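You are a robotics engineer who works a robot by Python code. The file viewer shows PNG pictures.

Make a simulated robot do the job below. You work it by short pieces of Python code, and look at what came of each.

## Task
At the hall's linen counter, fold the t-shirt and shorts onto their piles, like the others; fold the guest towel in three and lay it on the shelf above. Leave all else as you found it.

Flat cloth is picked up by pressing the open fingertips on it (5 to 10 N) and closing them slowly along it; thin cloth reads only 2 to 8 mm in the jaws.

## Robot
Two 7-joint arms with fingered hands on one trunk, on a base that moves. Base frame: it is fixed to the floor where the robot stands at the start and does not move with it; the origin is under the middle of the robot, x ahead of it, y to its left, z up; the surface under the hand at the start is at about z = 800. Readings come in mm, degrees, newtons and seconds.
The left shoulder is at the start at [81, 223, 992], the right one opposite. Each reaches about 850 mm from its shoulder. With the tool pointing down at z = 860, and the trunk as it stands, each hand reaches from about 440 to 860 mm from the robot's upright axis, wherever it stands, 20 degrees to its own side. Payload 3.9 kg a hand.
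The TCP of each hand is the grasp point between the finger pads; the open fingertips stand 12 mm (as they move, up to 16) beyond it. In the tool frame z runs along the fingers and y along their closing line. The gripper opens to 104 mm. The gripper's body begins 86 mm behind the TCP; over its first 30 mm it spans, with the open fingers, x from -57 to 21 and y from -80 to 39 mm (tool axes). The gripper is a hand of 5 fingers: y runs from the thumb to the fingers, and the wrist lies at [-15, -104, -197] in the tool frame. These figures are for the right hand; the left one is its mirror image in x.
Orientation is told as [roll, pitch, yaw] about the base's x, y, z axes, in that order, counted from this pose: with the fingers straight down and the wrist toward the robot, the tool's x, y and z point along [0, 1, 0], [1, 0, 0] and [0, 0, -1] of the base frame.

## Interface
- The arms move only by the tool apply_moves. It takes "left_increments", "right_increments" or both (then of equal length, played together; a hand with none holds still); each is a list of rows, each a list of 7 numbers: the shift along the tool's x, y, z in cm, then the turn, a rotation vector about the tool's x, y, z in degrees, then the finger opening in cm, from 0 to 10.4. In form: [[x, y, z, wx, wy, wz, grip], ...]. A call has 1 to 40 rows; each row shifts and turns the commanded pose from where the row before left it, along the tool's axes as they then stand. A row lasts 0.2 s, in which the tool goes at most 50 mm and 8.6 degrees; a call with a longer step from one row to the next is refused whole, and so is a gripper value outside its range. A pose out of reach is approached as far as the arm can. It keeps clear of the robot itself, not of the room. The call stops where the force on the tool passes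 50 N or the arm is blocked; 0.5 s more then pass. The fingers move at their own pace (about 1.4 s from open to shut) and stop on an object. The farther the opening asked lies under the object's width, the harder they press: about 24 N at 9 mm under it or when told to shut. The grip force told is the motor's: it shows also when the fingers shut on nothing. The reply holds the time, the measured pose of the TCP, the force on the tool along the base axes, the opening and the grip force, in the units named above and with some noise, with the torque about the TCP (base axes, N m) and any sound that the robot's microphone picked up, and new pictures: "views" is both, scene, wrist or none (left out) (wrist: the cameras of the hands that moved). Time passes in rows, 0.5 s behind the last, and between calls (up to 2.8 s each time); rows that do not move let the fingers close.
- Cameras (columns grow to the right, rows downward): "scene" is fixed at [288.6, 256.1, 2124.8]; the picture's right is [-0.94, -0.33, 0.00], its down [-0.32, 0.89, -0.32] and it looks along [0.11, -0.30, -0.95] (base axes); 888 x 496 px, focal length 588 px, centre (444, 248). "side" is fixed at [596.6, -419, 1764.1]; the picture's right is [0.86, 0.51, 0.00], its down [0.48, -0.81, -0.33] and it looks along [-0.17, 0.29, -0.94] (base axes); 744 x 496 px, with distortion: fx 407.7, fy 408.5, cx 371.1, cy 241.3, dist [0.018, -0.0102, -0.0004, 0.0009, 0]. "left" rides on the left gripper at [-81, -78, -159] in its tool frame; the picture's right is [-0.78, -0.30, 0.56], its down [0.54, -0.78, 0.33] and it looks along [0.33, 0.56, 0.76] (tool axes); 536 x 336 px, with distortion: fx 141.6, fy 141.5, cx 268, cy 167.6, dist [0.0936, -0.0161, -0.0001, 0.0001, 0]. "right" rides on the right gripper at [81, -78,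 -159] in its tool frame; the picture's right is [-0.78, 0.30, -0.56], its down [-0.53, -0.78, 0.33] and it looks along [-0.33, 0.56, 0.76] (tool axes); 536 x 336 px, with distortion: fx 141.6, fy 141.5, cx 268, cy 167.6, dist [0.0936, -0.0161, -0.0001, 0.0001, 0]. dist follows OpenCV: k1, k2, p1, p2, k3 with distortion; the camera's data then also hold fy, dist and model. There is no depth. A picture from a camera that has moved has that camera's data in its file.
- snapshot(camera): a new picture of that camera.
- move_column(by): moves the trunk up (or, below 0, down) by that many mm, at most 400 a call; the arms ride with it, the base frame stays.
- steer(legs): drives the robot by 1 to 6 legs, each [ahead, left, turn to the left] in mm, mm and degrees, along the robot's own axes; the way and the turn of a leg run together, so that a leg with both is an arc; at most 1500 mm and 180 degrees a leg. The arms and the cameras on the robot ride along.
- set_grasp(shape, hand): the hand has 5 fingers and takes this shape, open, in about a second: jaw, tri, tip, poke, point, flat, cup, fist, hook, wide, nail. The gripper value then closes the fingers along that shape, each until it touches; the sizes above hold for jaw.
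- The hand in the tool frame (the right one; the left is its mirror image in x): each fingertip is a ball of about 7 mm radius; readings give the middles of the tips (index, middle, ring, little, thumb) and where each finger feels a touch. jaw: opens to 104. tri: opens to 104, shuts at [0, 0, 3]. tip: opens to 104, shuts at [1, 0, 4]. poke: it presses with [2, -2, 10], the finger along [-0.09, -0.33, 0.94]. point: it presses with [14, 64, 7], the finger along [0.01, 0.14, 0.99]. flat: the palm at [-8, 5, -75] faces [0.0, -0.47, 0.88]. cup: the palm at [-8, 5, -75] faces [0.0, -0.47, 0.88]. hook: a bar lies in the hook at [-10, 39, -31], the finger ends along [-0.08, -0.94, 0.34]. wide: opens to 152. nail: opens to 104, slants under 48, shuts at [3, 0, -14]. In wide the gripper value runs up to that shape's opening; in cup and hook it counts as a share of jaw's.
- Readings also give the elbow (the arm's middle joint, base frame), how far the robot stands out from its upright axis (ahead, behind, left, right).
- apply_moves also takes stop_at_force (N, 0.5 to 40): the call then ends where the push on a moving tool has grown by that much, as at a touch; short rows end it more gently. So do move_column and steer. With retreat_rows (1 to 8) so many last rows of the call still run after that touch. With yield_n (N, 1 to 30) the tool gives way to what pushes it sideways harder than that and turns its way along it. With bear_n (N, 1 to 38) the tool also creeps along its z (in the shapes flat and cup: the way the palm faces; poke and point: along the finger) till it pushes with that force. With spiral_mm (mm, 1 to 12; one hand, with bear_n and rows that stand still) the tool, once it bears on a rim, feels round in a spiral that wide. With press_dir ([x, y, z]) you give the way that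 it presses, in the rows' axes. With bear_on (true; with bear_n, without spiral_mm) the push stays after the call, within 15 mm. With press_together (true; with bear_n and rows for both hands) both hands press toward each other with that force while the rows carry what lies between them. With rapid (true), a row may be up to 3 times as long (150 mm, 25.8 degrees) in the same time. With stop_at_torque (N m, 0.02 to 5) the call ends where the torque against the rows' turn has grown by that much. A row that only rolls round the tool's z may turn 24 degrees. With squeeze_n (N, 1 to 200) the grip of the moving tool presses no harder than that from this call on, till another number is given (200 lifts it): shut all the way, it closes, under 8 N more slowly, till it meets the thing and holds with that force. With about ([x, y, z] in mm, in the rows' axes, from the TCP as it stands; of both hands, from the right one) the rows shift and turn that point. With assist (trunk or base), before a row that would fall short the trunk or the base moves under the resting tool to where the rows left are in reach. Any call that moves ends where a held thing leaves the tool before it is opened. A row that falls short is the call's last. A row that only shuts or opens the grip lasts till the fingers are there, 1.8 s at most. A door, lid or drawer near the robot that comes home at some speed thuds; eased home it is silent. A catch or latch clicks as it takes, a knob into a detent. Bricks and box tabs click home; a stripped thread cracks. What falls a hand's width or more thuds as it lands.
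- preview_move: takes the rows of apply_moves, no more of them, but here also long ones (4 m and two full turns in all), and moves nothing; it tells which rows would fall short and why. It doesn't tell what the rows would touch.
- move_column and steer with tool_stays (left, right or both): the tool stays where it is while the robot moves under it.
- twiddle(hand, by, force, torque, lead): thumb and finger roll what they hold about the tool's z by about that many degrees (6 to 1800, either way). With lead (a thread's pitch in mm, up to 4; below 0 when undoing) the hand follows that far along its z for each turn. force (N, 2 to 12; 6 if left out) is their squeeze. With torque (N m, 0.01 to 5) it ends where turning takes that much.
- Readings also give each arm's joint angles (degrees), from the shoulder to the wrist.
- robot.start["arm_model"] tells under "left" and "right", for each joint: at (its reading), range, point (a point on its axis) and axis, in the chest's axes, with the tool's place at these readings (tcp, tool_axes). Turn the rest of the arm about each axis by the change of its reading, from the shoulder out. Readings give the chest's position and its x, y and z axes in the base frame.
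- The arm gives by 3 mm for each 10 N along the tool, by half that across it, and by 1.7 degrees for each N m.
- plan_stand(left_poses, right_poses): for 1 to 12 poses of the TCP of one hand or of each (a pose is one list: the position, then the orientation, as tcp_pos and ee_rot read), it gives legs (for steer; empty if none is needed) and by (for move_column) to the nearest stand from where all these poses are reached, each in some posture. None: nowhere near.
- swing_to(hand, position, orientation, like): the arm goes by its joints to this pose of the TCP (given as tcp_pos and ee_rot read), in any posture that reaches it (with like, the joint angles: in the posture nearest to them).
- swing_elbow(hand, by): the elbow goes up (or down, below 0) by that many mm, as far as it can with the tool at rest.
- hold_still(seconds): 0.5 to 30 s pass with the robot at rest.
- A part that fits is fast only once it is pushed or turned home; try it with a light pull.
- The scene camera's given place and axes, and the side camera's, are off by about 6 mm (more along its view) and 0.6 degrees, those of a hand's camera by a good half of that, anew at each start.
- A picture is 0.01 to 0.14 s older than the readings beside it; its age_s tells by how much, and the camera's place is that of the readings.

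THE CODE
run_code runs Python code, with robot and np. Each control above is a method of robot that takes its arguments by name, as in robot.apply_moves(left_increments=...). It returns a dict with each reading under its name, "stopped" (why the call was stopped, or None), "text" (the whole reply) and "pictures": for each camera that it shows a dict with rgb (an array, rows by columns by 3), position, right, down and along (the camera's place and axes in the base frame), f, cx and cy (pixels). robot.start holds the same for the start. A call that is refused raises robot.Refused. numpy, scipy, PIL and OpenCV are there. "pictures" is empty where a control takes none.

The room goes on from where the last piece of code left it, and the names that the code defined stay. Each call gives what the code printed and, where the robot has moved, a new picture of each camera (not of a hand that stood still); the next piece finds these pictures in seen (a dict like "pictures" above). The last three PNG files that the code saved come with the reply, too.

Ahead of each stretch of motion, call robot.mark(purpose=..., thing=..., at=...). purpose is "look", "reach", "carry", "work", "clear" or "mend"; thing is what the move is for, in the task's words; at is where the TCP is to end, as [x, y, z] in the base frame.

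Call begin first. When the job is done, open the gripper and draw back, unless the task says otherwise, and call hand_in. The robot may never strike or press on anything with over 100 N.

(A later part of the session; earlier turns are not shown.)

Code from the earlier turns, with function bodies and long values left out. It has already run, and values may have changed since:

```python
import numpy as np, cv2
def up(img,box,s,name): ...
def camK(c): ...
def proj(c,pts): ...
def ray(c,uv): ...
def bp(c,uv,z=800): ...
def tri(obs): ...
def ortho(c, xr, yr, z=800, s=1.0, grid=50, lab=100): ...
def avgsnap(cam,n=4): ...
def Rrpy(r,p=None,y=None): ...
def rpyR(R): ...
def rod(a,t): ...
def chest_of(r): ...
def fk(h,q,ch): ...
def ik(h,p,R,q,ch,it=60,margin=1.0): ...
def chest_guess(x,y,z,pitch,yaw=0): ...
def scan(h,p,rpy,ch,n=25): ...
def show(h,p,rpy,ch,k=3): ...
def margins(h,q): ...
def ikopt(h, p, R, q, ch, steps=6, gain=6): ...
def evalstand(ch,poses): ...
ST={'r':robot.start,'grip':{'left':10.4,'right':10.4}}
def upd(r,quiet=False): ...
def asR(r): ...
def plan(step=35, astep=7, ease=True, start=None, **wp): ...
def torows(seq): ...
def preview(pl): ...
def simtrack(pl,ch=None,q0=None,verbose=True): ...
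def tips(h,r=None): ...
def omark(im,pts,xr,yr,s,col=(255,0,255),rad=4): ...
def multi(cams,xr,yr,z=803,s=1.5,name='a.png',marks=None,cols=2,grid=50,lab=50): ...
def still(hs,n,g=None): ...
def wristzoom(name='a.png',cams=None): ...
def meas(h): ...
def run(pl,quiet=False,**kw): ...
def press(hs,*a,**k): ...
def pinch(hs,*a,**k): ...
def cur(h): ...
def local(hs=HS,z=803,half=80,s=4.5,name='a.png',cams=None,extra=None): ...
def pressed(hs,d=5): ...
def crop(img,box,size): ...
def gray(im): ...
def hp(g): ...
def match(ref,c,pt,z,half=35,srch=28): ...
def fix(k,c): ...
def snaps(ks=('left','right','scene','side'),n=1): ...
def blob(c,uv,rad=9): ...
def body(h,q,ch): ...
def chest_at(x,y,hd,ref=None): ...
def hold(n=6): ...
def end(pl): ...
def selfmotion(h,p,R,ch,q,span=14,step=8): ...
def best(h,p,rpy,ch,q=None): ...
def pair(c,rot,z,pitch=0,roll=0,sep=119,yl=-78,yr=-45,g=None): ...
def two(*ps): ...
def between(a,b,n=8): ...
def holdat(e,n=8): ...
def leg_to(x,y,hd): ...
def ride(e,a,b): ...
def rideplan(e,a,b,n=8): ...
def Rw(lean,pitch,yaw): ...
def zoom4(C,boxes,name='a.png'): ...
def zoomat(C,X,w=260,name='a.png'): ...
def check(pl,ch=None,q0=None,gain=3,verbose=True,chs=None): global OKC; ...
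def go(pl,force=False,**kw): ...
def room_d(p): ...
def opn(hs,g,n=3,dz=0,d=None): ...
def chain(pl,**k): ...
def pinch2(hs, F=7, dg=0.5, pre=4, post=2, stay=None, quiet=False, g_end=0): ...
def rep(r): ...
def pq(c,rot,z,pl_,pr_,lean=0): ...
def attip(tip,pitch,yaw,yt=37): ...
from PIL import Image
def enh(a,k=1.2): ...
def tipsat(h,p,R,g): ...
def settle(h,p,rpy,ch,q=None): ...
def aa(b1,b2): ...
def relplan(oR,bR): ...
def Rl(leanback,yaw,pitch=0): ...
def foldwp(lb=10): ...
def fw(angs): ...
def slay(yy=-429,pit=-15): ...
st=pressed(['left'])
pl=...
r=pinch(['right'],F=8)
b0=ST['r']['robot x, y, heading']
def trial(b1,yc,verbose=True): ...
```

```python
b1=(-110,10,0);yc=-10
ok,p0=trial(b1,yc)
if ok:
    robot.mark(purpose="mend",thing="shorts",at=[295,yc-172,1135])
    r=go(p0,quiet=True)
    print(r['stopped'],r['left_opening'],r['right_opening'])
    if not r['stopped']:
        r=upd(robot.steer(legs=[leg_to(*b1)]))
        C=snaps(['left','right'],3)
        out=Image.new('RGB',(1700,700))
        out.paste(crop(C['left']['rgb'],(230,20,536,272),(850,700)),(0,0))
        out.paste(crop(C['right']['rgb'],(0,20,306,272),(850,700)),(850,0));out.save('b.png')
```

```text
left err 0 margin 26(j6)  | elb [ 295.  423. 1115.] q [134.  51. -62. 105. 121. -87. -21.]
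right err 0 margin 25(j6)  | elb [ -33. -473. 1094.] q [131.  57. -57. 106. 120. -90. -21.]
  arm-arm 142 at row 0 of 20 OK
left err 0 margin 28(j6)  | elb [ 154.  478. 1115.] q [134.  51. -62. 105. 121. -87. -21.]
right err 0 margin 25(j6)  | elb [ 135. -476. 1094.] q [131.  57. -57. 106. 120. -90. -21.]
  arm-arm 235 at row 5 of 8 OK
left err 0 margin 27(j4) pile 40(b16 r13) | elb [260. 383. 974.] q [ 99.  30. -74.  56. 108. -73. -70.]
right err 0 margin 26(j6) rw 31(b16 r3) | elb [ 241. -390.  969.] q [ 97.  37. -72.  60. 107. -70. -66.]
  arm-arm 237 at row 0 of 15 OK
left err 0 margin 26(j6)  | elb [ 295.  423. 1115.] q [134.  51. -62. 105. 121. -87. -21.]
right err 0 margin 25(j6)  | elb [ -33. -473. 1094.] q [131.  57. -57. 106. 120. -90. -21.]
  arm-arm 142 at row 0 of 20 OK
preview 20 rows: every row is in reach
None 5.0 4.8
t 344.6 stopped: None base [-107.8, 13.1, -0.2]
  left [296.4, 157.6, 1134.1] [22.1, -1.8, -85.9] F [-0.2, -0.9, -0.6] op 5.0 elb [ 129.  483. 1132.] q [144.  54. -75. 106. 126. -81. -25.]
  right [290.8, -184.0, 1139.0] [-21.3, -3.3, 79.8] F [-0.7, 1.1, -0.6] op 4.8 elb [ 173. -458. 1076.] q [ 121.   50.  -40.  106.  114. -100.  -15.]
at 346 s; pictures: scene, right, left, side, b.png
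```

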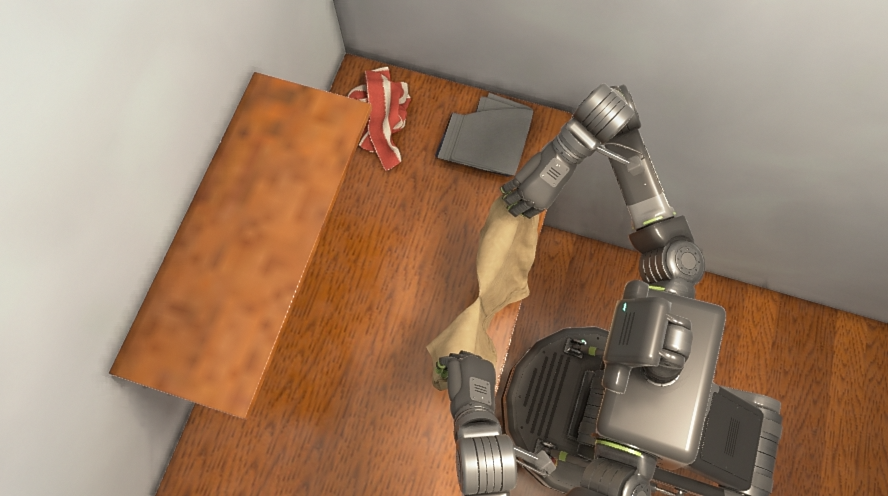

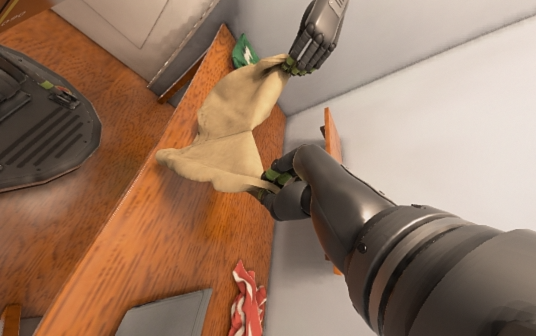

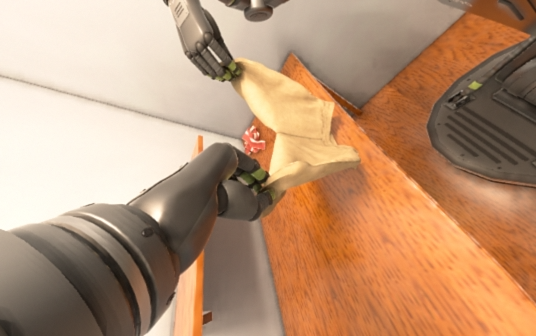

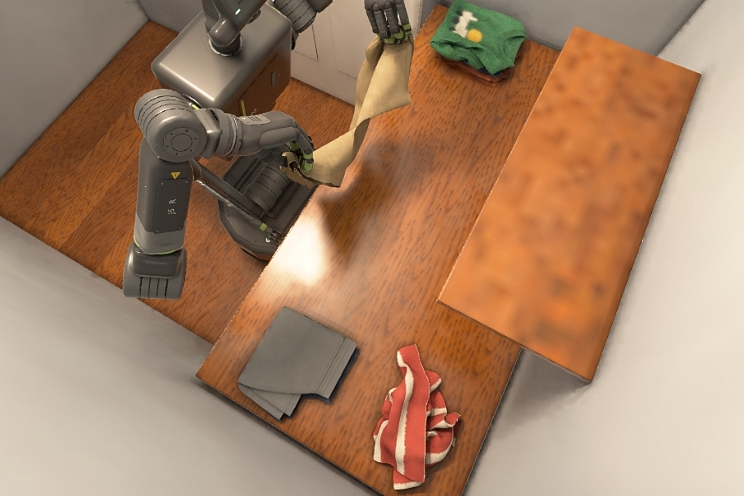

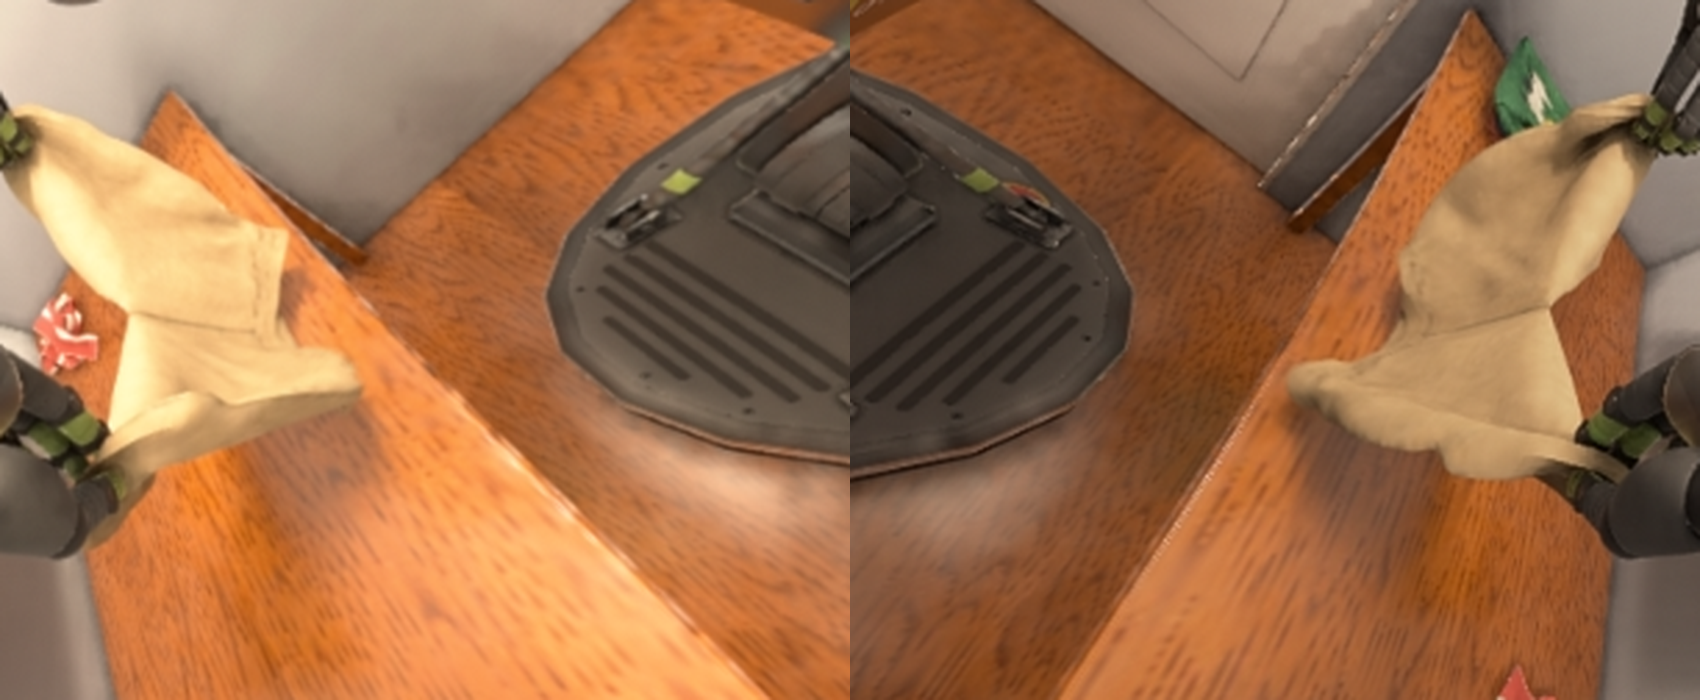

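```python
yc=-12
p2=plan(step=25,left=[((305,yc+160,1070),Rl(22,-85),0),((430,yc+165,950),Rl(20,-85),0),((535,yc+170,860),Rl(15,-88),0),((572,yc+174,838),Rl(12,-88),0)],
               right=[((305,yc-160,1070),Rl(22,80),0),((430,yc-165,950),Rl(20,82),0),((535,yc-170,860),Rl(15,84),0),((572,yc-174,838),Rl(12,85),0)])
robot.mark(purpose="work",thing="shorts",at=[572,yc-174,838])
r=go(p2)
if r:
    C=snaps(['left','right','side','scene'],3)
    multi([C['side'],C['scene'],C['left'],C['right']],(260,660),(-270,250),z=808,s=1.5,cols=2,grid=50,lab=50)
```

```text
left err 0 margin 27(j4)  | elb [265. 379. 985.] q [101.  30. -75.  57. 109. -73. -68.]
right err 0 margin 17(j6) rw 42(b16 r5) | elb [ 251. -375.  975.] q [ 99.  33. -69.  56. 106. -76. -70.]
  arm-arm 212 at row 3 of 20 OK
preview 20 rows: every row is in reach
t 351.6 stopped: None base [-107.8, 13.1, -0.2]
  left [572.5, 161.8, 839.5] [12.4, -0.2, -88.3] F [-0.2, -0.1, -0.1] op 5.2 elb [ 263.  387. 1008.] q [106.  32. -87.  58. 118. -68. -70.]
  right [573.9, -184.3, 837.8] [-12.0, -1.1, 85.0] F [-1.2, 0.1, -0.4] op 4.7 elb [ 254. -365.  947.] q [ 92.  30. -54.  56.  94. -82. -68.]
at 352 s; pictures: scene, right, left, side, a.png
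```

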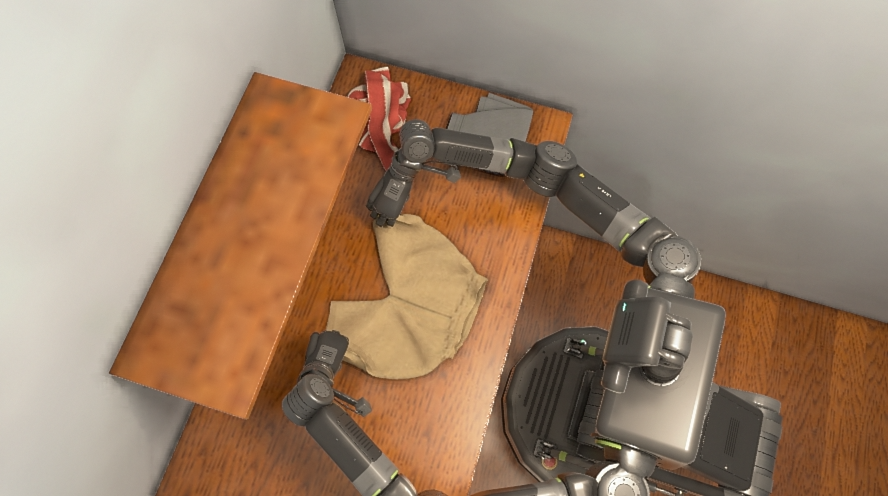

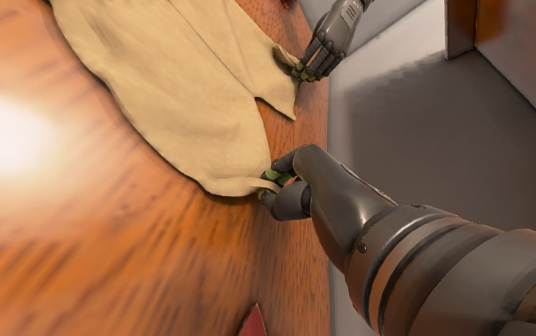

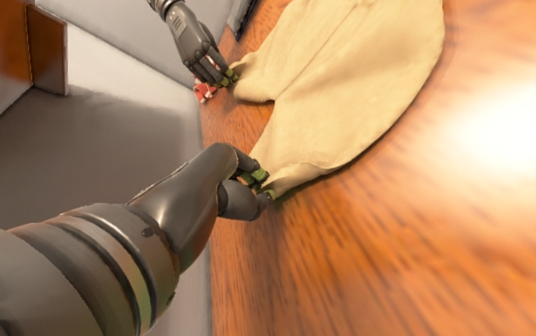

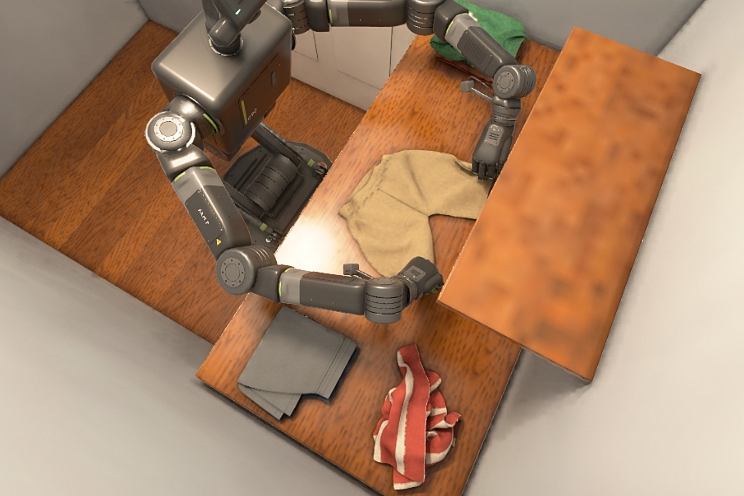

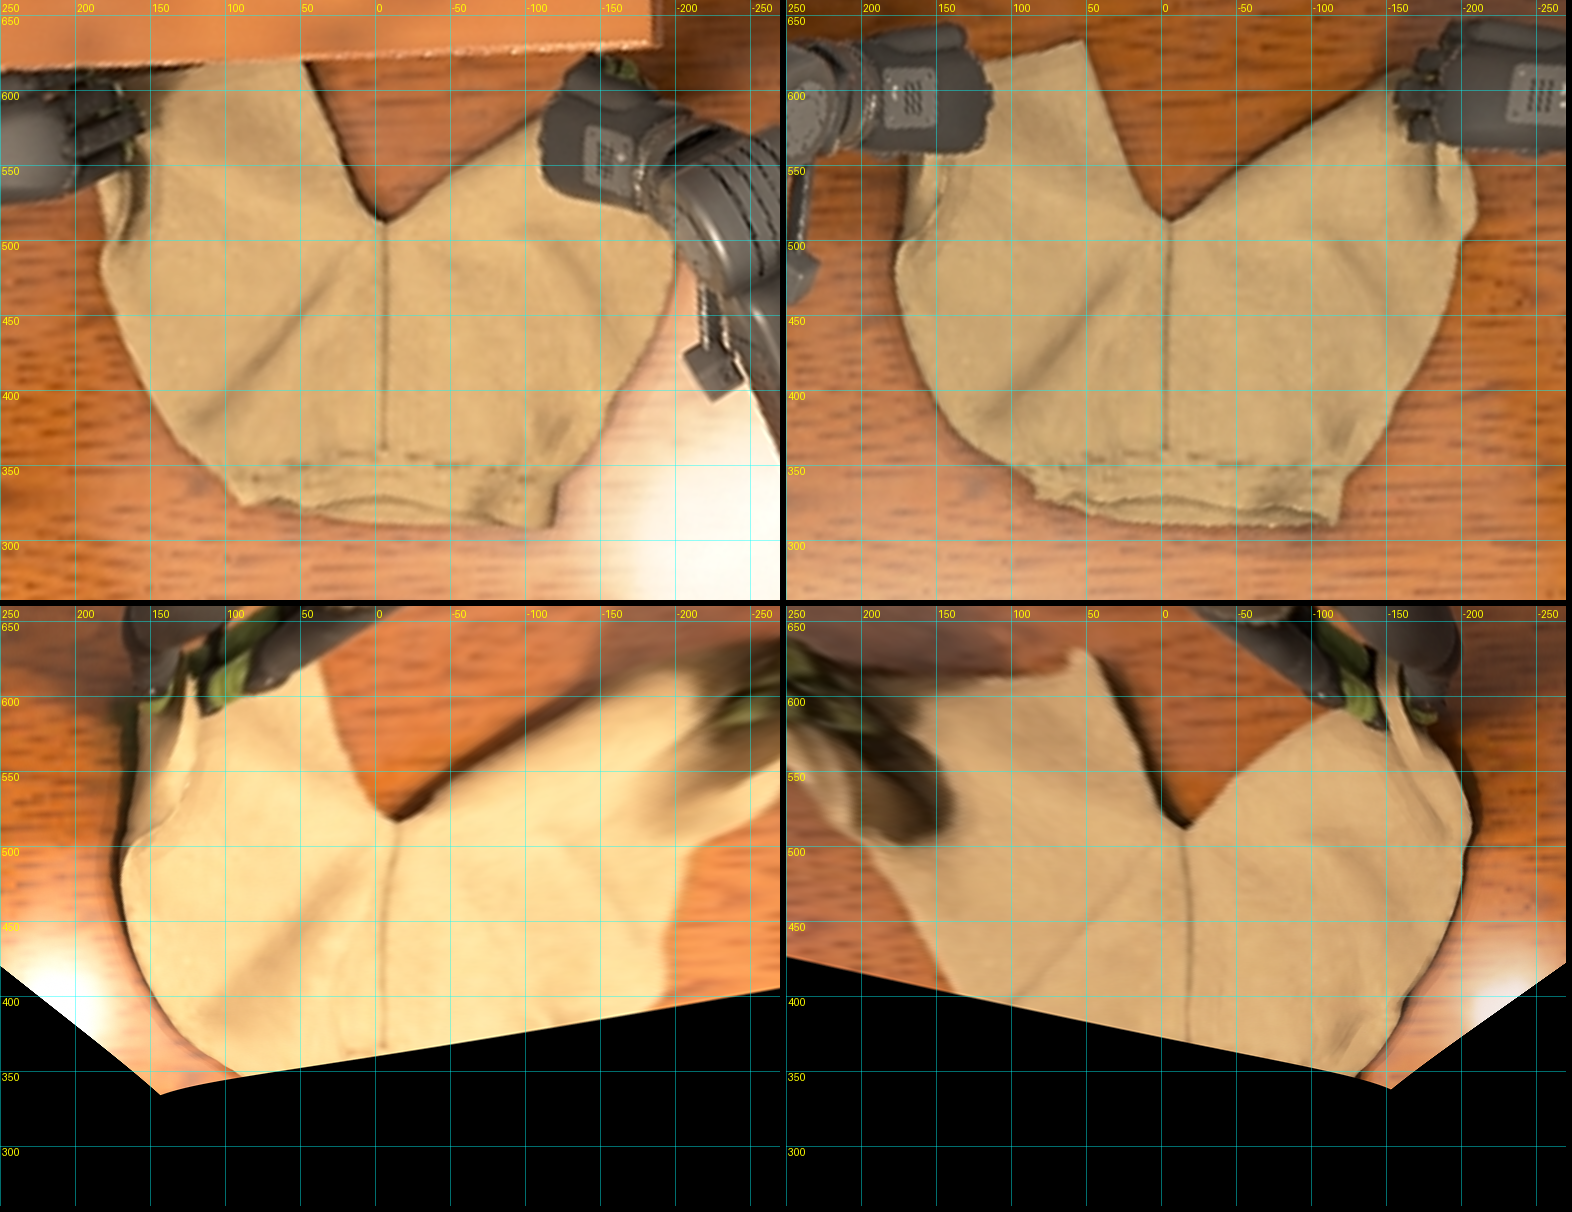

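```python
pl=plan(step=24,left=[((562,160,900),Rl(20,-88),0),((545,158,955),Rl(28,-88),0)],right=[((562,-180,900),Rl(20,85),0),((545,-172,965),Rl(28,85),0)])
robot.mark(purpose="mend",thing="shorts",at=[545,-172,965])
r=go(pl)
if r:
    C=snaps(['left','right'],2)
    out=Image.new('RGB',(1700,700))
    out.paste(crop(C['left']['rgb'],(180,20,440,234),(850,700)),(0,0))
    out.paste(crop(C['right']['rgb'],(96,20,356,234),(850,700)),(850,0));out.save('b.png')
```

```text
left err 0 margin 47(j6) shelf 40(b11 r3) | elb [ 230.  432. 1038.] q [113.  41. -78.  79. 106. -64. -59.]
right err 0 margin 34(j6)  | elb [ 228. -413.  997.] q [102.  40. -58.  78.  97. -74. -58.]
  arm-arm 222 at row 7 of 8 OK
preview 8 rows: every row is in reach
t 353.8 stopped: None base [-107.8, 13.1, -0.2]
  left [545.5, 159.3, 954.3] [27.7, -1.0, -88.1] F [0.2, 0.0, -1.0] op 5.2 elb [ 224.  434. 1055.] q [117.  42. -85.  79. 112. -61. -60.]
  right [545.6, -174.0, 963.8] [-27.7, -2.4, 85.6] F [-0.9, 0.3, 0.1] op 4.7 elb [ 231. -410.  978.] q [ 98.  38. -51.  78.  92. -78. -57.]
at 355 s; pictures: scene, right, left, side, b.png
```

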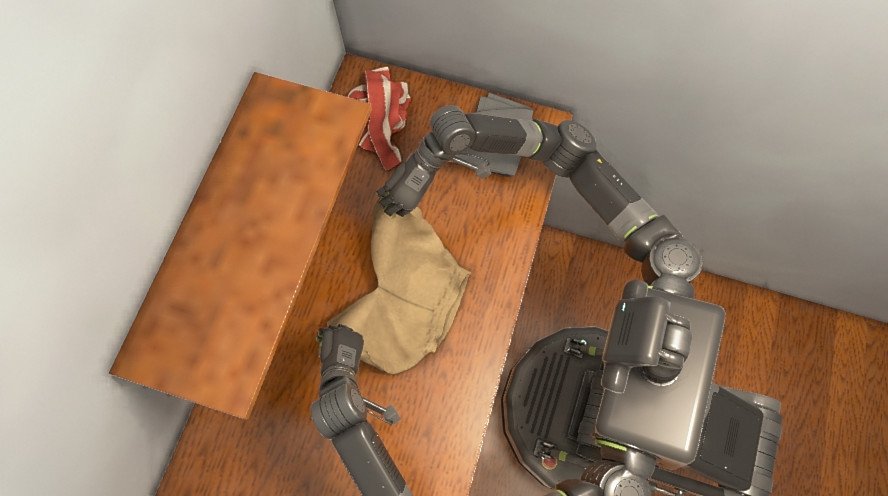

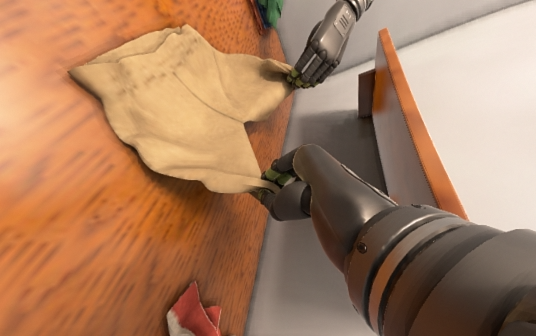

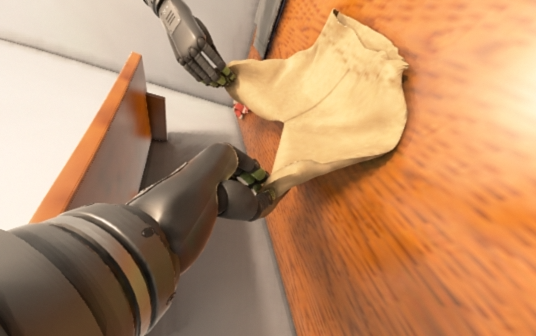

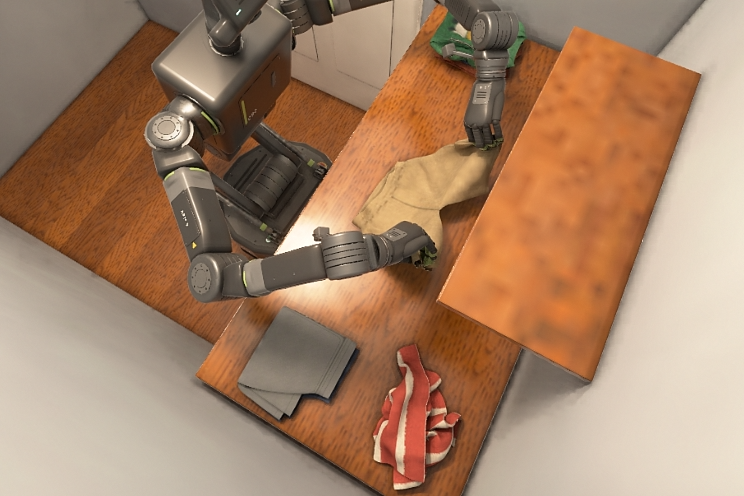

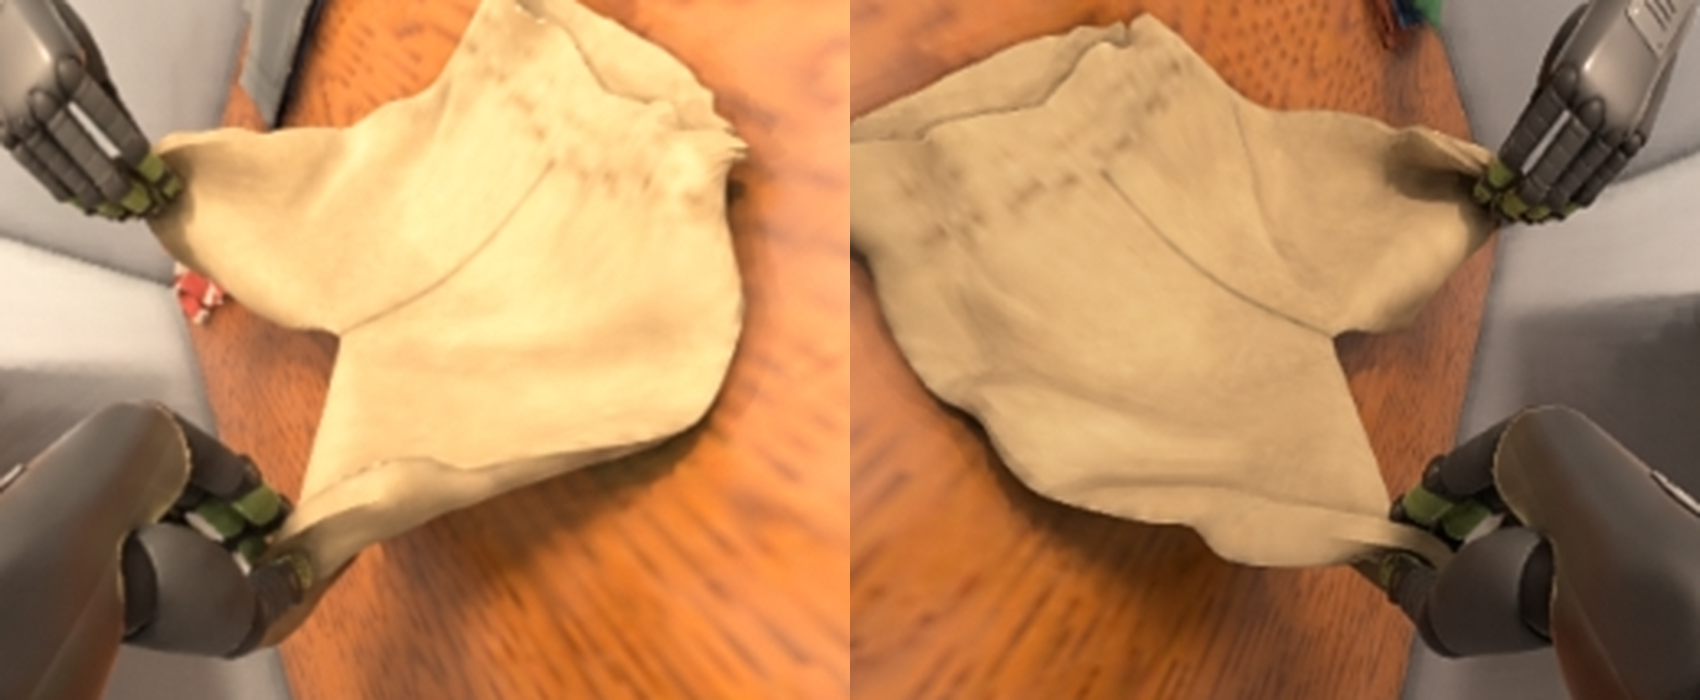

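```python
C=snaps(['side','scene'],6)
out=Image.new('RGB',(1600,800))
out.paste(crop(C['side']['rgb'],(350,130,510,290),(800,800)),(0,0))
out.paste(crop(C['scene']['rgb'],(300,195,480,375),(800,800)),(800,0));out.save('b.png')
```

```text
at 355 s; pictures: b.png
```

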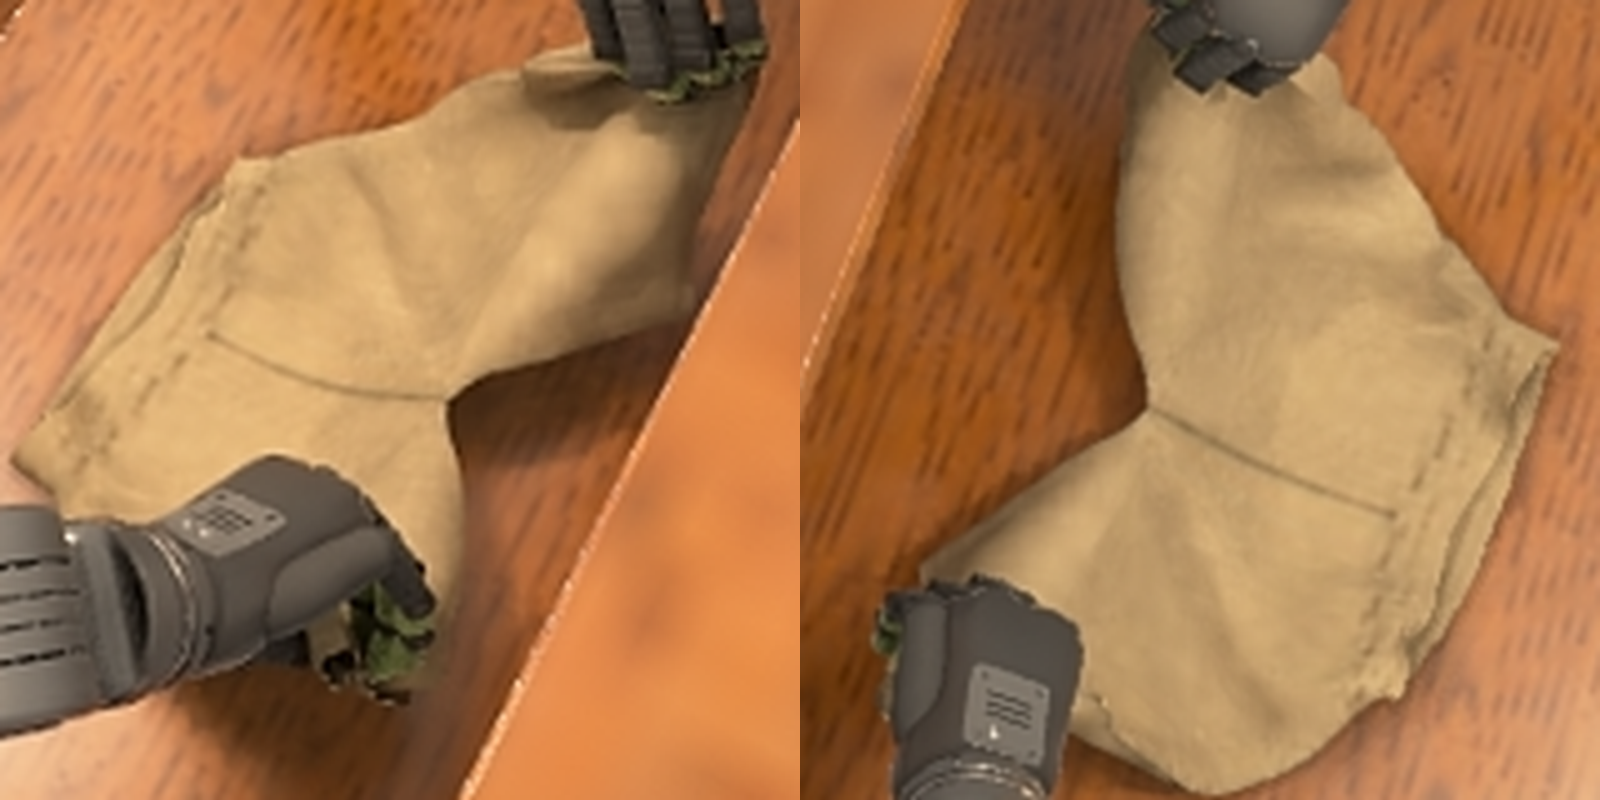

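```python
pl=plan(step=24,right=[((538,-140,1005),Rl(32,85),0),((530,-95,1030),Rl(35,85),0)])
robot.mark(purpose="mend",thing="shorts",at=[530,-95,1030])
r=go(pl)
if r:
    C=snaps(['side','scene','left'],4)
    out=Image.new('RGB',(1700,600))
    out.paste(crop(C['side']['rgb'],(350,130,510,290),(600,600)),(0,0))
    out.paste(crop(C['scene']['rgb'],(300,195,480,375),(600,600)),(600,0))
    out.paste(crop(C['left']['rgb'],(220,0,400,200),(500,555)),(1200,0));out.save('b.png')
```

```text
right err 0 margin 37(j6)  | elb [ 248. -385. 1028.] q [109.  34. -59.  84.  90. -72. -46.]
  arm-arm 162 at row 6 of 7 OK
preview 7 rows: every row is in reach
t 356.8 stopped: None base [-107.8, 13.1, -0.2]
  left [545.5, 159.4, 954.0] [27.6, -1.0, -88.1] F [0.0, -0.4, -0.6] op 5.2 elb [ 221.  434. 1055.] q [117.  42. -85.  79. 112. -61. -60.]
  right [528.9, -95.5, 1030.7] [-34.8, -2.8, 85.8] F [0.3, 0.6, -1.0] op 4.7 elb [ 253. -374. 1014.] q [105.  32. -53.  85.  86. -76. -46.]
at 357 s; pictures: scene, right, side, b.png
```

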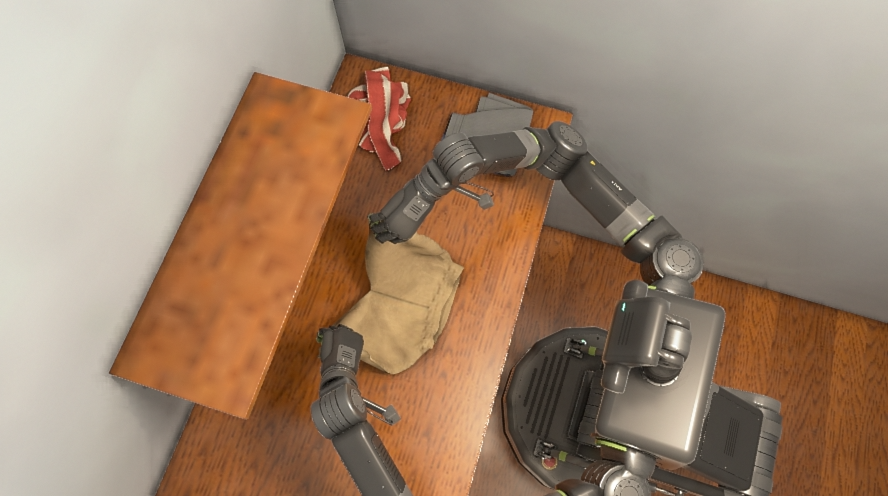

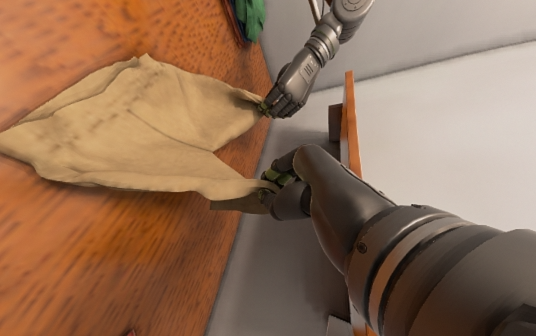

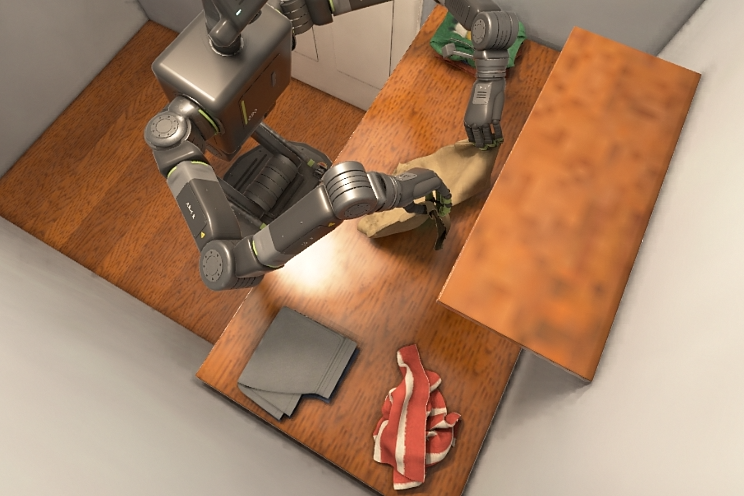

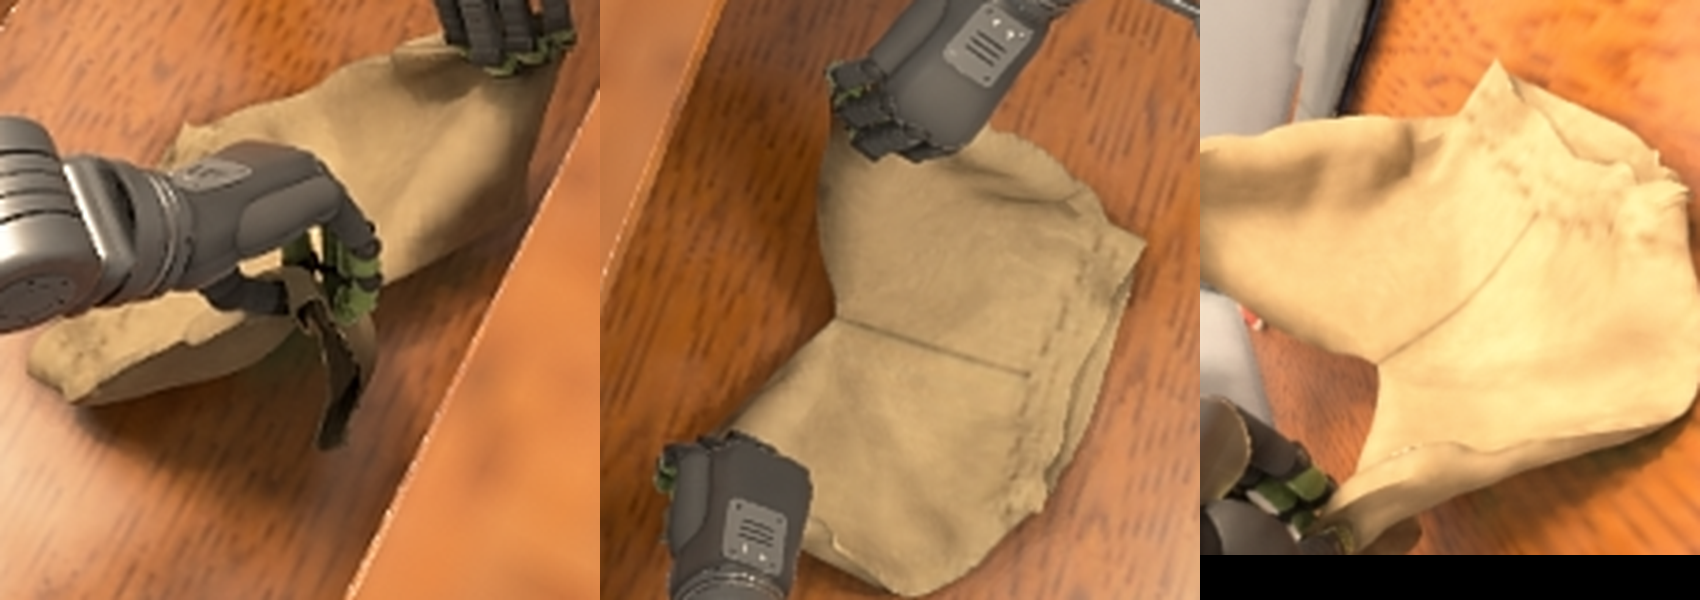

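```python
pl=plan(step=22,right=[((525,-30,1025),Rl(30,108),0),((522,35,1005),Rl(28,128),0)],left=[((545,170,900),Rl(22,-88),0),((548,175,850),Rl(15,-88),0)])
robot.mark(purpose="mend",thing="shorts",at=[522,35,1005])
r=go(pl)
if r:
    C=snaps(['side','scene','left'],4)
    out=Image.new('RGB',(1700,600))
    out.paste(crop(C['side']['rgb'],(350,100,520,270),(600,600)),(0,0))
    out.paste(crop(C['scene']['rgb'],(300,215,480,395),(600,600)),(600,0))
    out.paste(crop(C['left']['rgb'],(200,0,400,220),(500,550)),(1200,0));out.save('b.png')
```

```text
left err 0 margin 47(j6)  | elb [243. 419. 997.] q [104.  39. -80.  70. 111. -68. -65.]
right err 0 margin 24(j6)  | elb [ 282. -217. 1095.] q [121.   3. -74.  45. 109. -91. -87.]
  arm-arm 94 at row 8 of 9 OK
preview 9 rows: every row is in reach
t 360.5 stopped: None base [-107.8, 13.1, -0.2]
  left [547.6, 173.6, 848.7] [15.0, -0.4, -88.1] F [0.8, -0.3, 0.1] op 5.2 elb [ 239.  417. 1017.] q [108.  39. -88.  70. 117. -64. -66.]
  right [521.2, 36.0, 1003.0] [-23.2, 17.0, 124.4] F [-1.2, 0.2, -0.2] op 4.5 elb [ 285. -207. 1069.] q [115.   2. -60.  47.  94. -96. -86.]
at 361 s; pictures: scene, right, left, side, b.png
```

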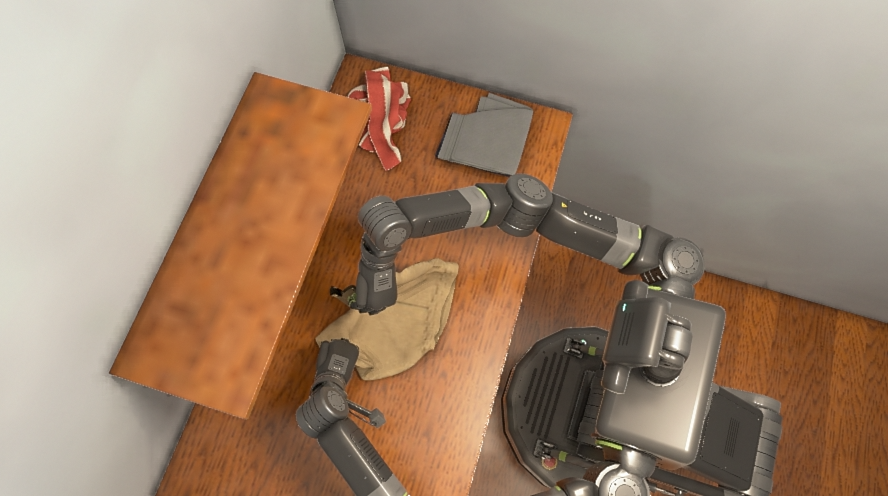

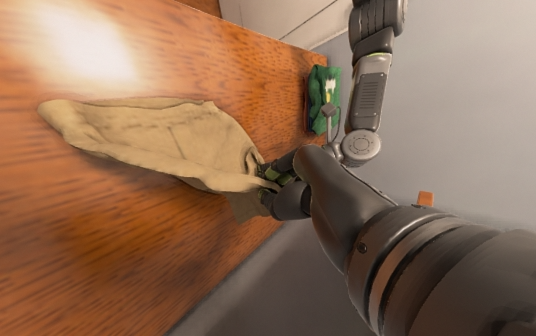

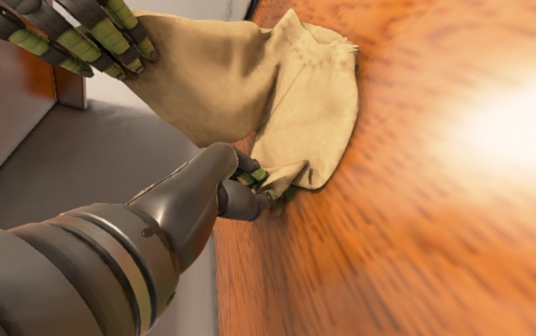

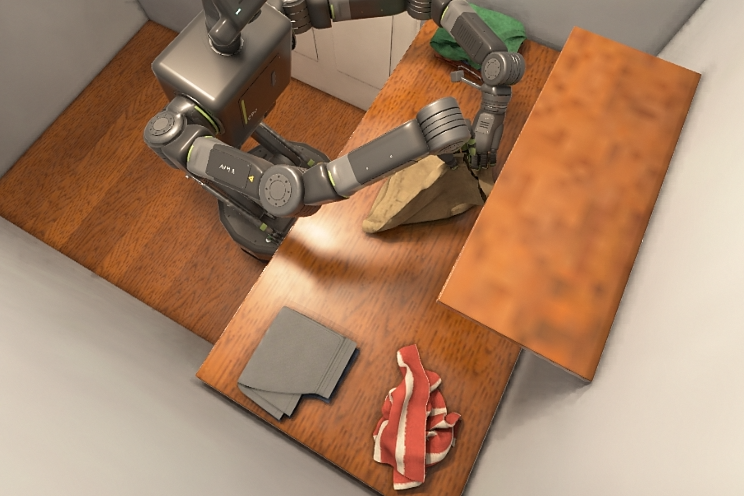

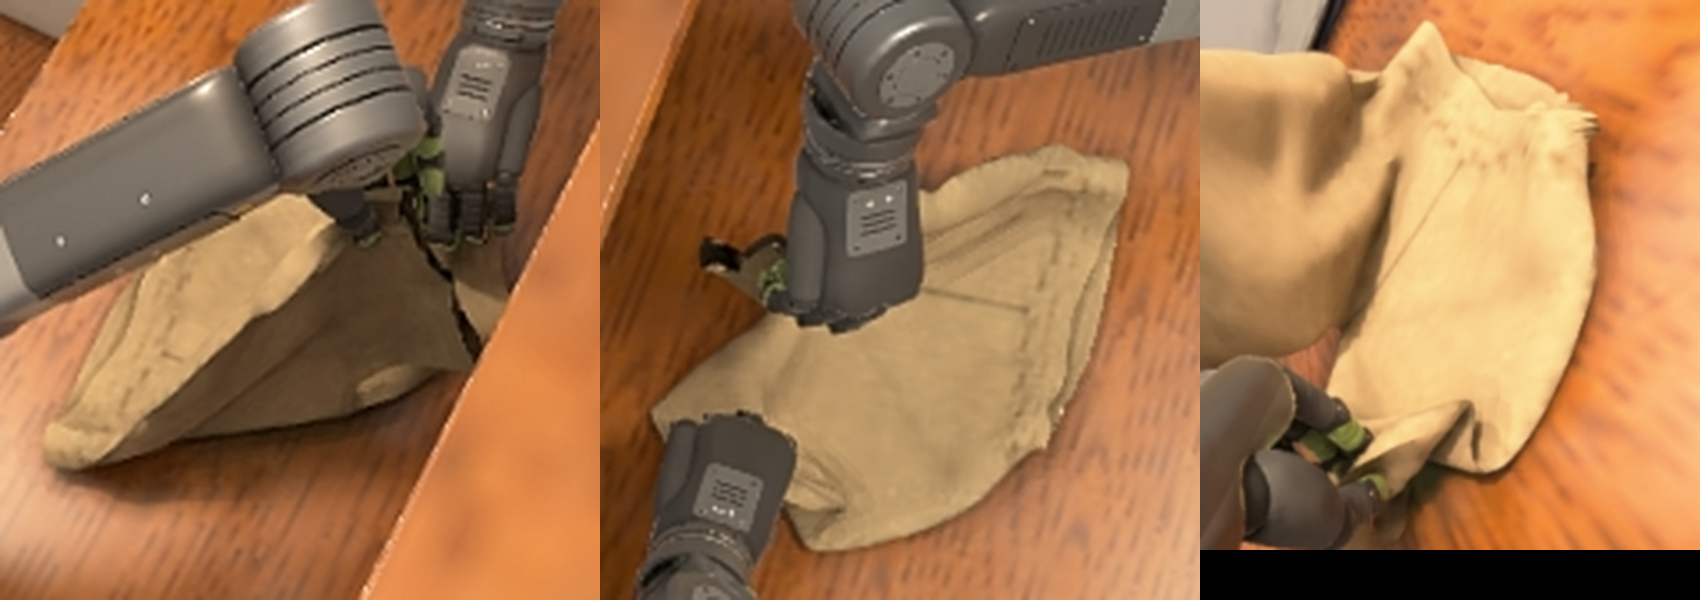

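```python
pl=plan(step=24,right=[((535,-50,985),Rl(25,125),0),((548,-130,915),Rl(20,122),0),((556,-166,848),Rl(15,115),0)],left=[((552,175,846),Rl(15,-88),0),((558,176,842),Rl(15,-88),0),((565,176,836),Rl(15,-88),0)])
robot.mark(purpose="mend",thing="shorts",at=[556,-166,848])
r=go(pl)
if r:
    C=snaps(['side','scene','left','right'],3)
    multi([C['side'],C['scene'],C['left'],C['right']],(320,700),(-270,250),z=808,s=1.4,cols=2,grid=50,lab=50)
```

```text
left err 0 margin 46(j6) pile 47(b16 r13) | elb [252. 406. 986.] q [101.  35. -77.  64. 110. -69. -68.]
right err 0 margin 19(j6) shelf 7(b12 r8) | elb [ 272. -337. 1011.] q [106.  25. -81.  46. 116. -89. -98.]
  arm-arm 98 at row 0 of 14 NOT OK
not run
at 361 s; pictures: none, as the robot has not moved
```

```python
pl=plan(step=24,right=[((530,-50,985),Rl(31,125),0),((544,-130,915),Rl(28,120),0),((556,-166,850),Rl(20,113),0)],left=[((552,175,846),Rl(15,-88),0),((558,176,842),Rl(15,-88),0),((565,176,836),Rl(15,-88),0)])
r=go(pl)
if r:
    C=snaps(['side','scene','left','right'],3)
    multi([C['side'],C['scene'],C['left'],C['right']],(320,700),(-270,250),z=808,s=1.4,cols=2,grid=50,lab=50)
```

```text
left err 0 margin 46(j6) pile 47(b16 r13) | elb [252. 406. 986.] q [101.  35. -77.  64. 110. -69. -68.]
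right err 0 margin 19(j6) shelf 39(b12 r9) | elb [ 261. -363. 1002.] q [104.  30. -77.  56. 112. -83. -94.]
  arm-arm 98 at row 0 of 14 OK
preview 14 rows: every row is in reach
t 364.4 stopped: None base [-107.8, 13.1, -0.2]
  left [565.0, 175.4, 837.5] [15.0, -0.4, -88.1] F [0.6, -0.9, 0.3] op 5.2 elb [ 249.  409. 1009.] q [106.  36. -87.  64. 117. -65. -70.]
  right [557.2, -167.1, 852.0] [-18.6, 8.1, 112.1] F [0.1, 0.0, -0.2] op 4.5 elb [ 264. -348.  967.] q [ 96.  27. -58.  56.  96. -91. -92.]
at 364 s; pictures: scene, right, left, side, a.png
```

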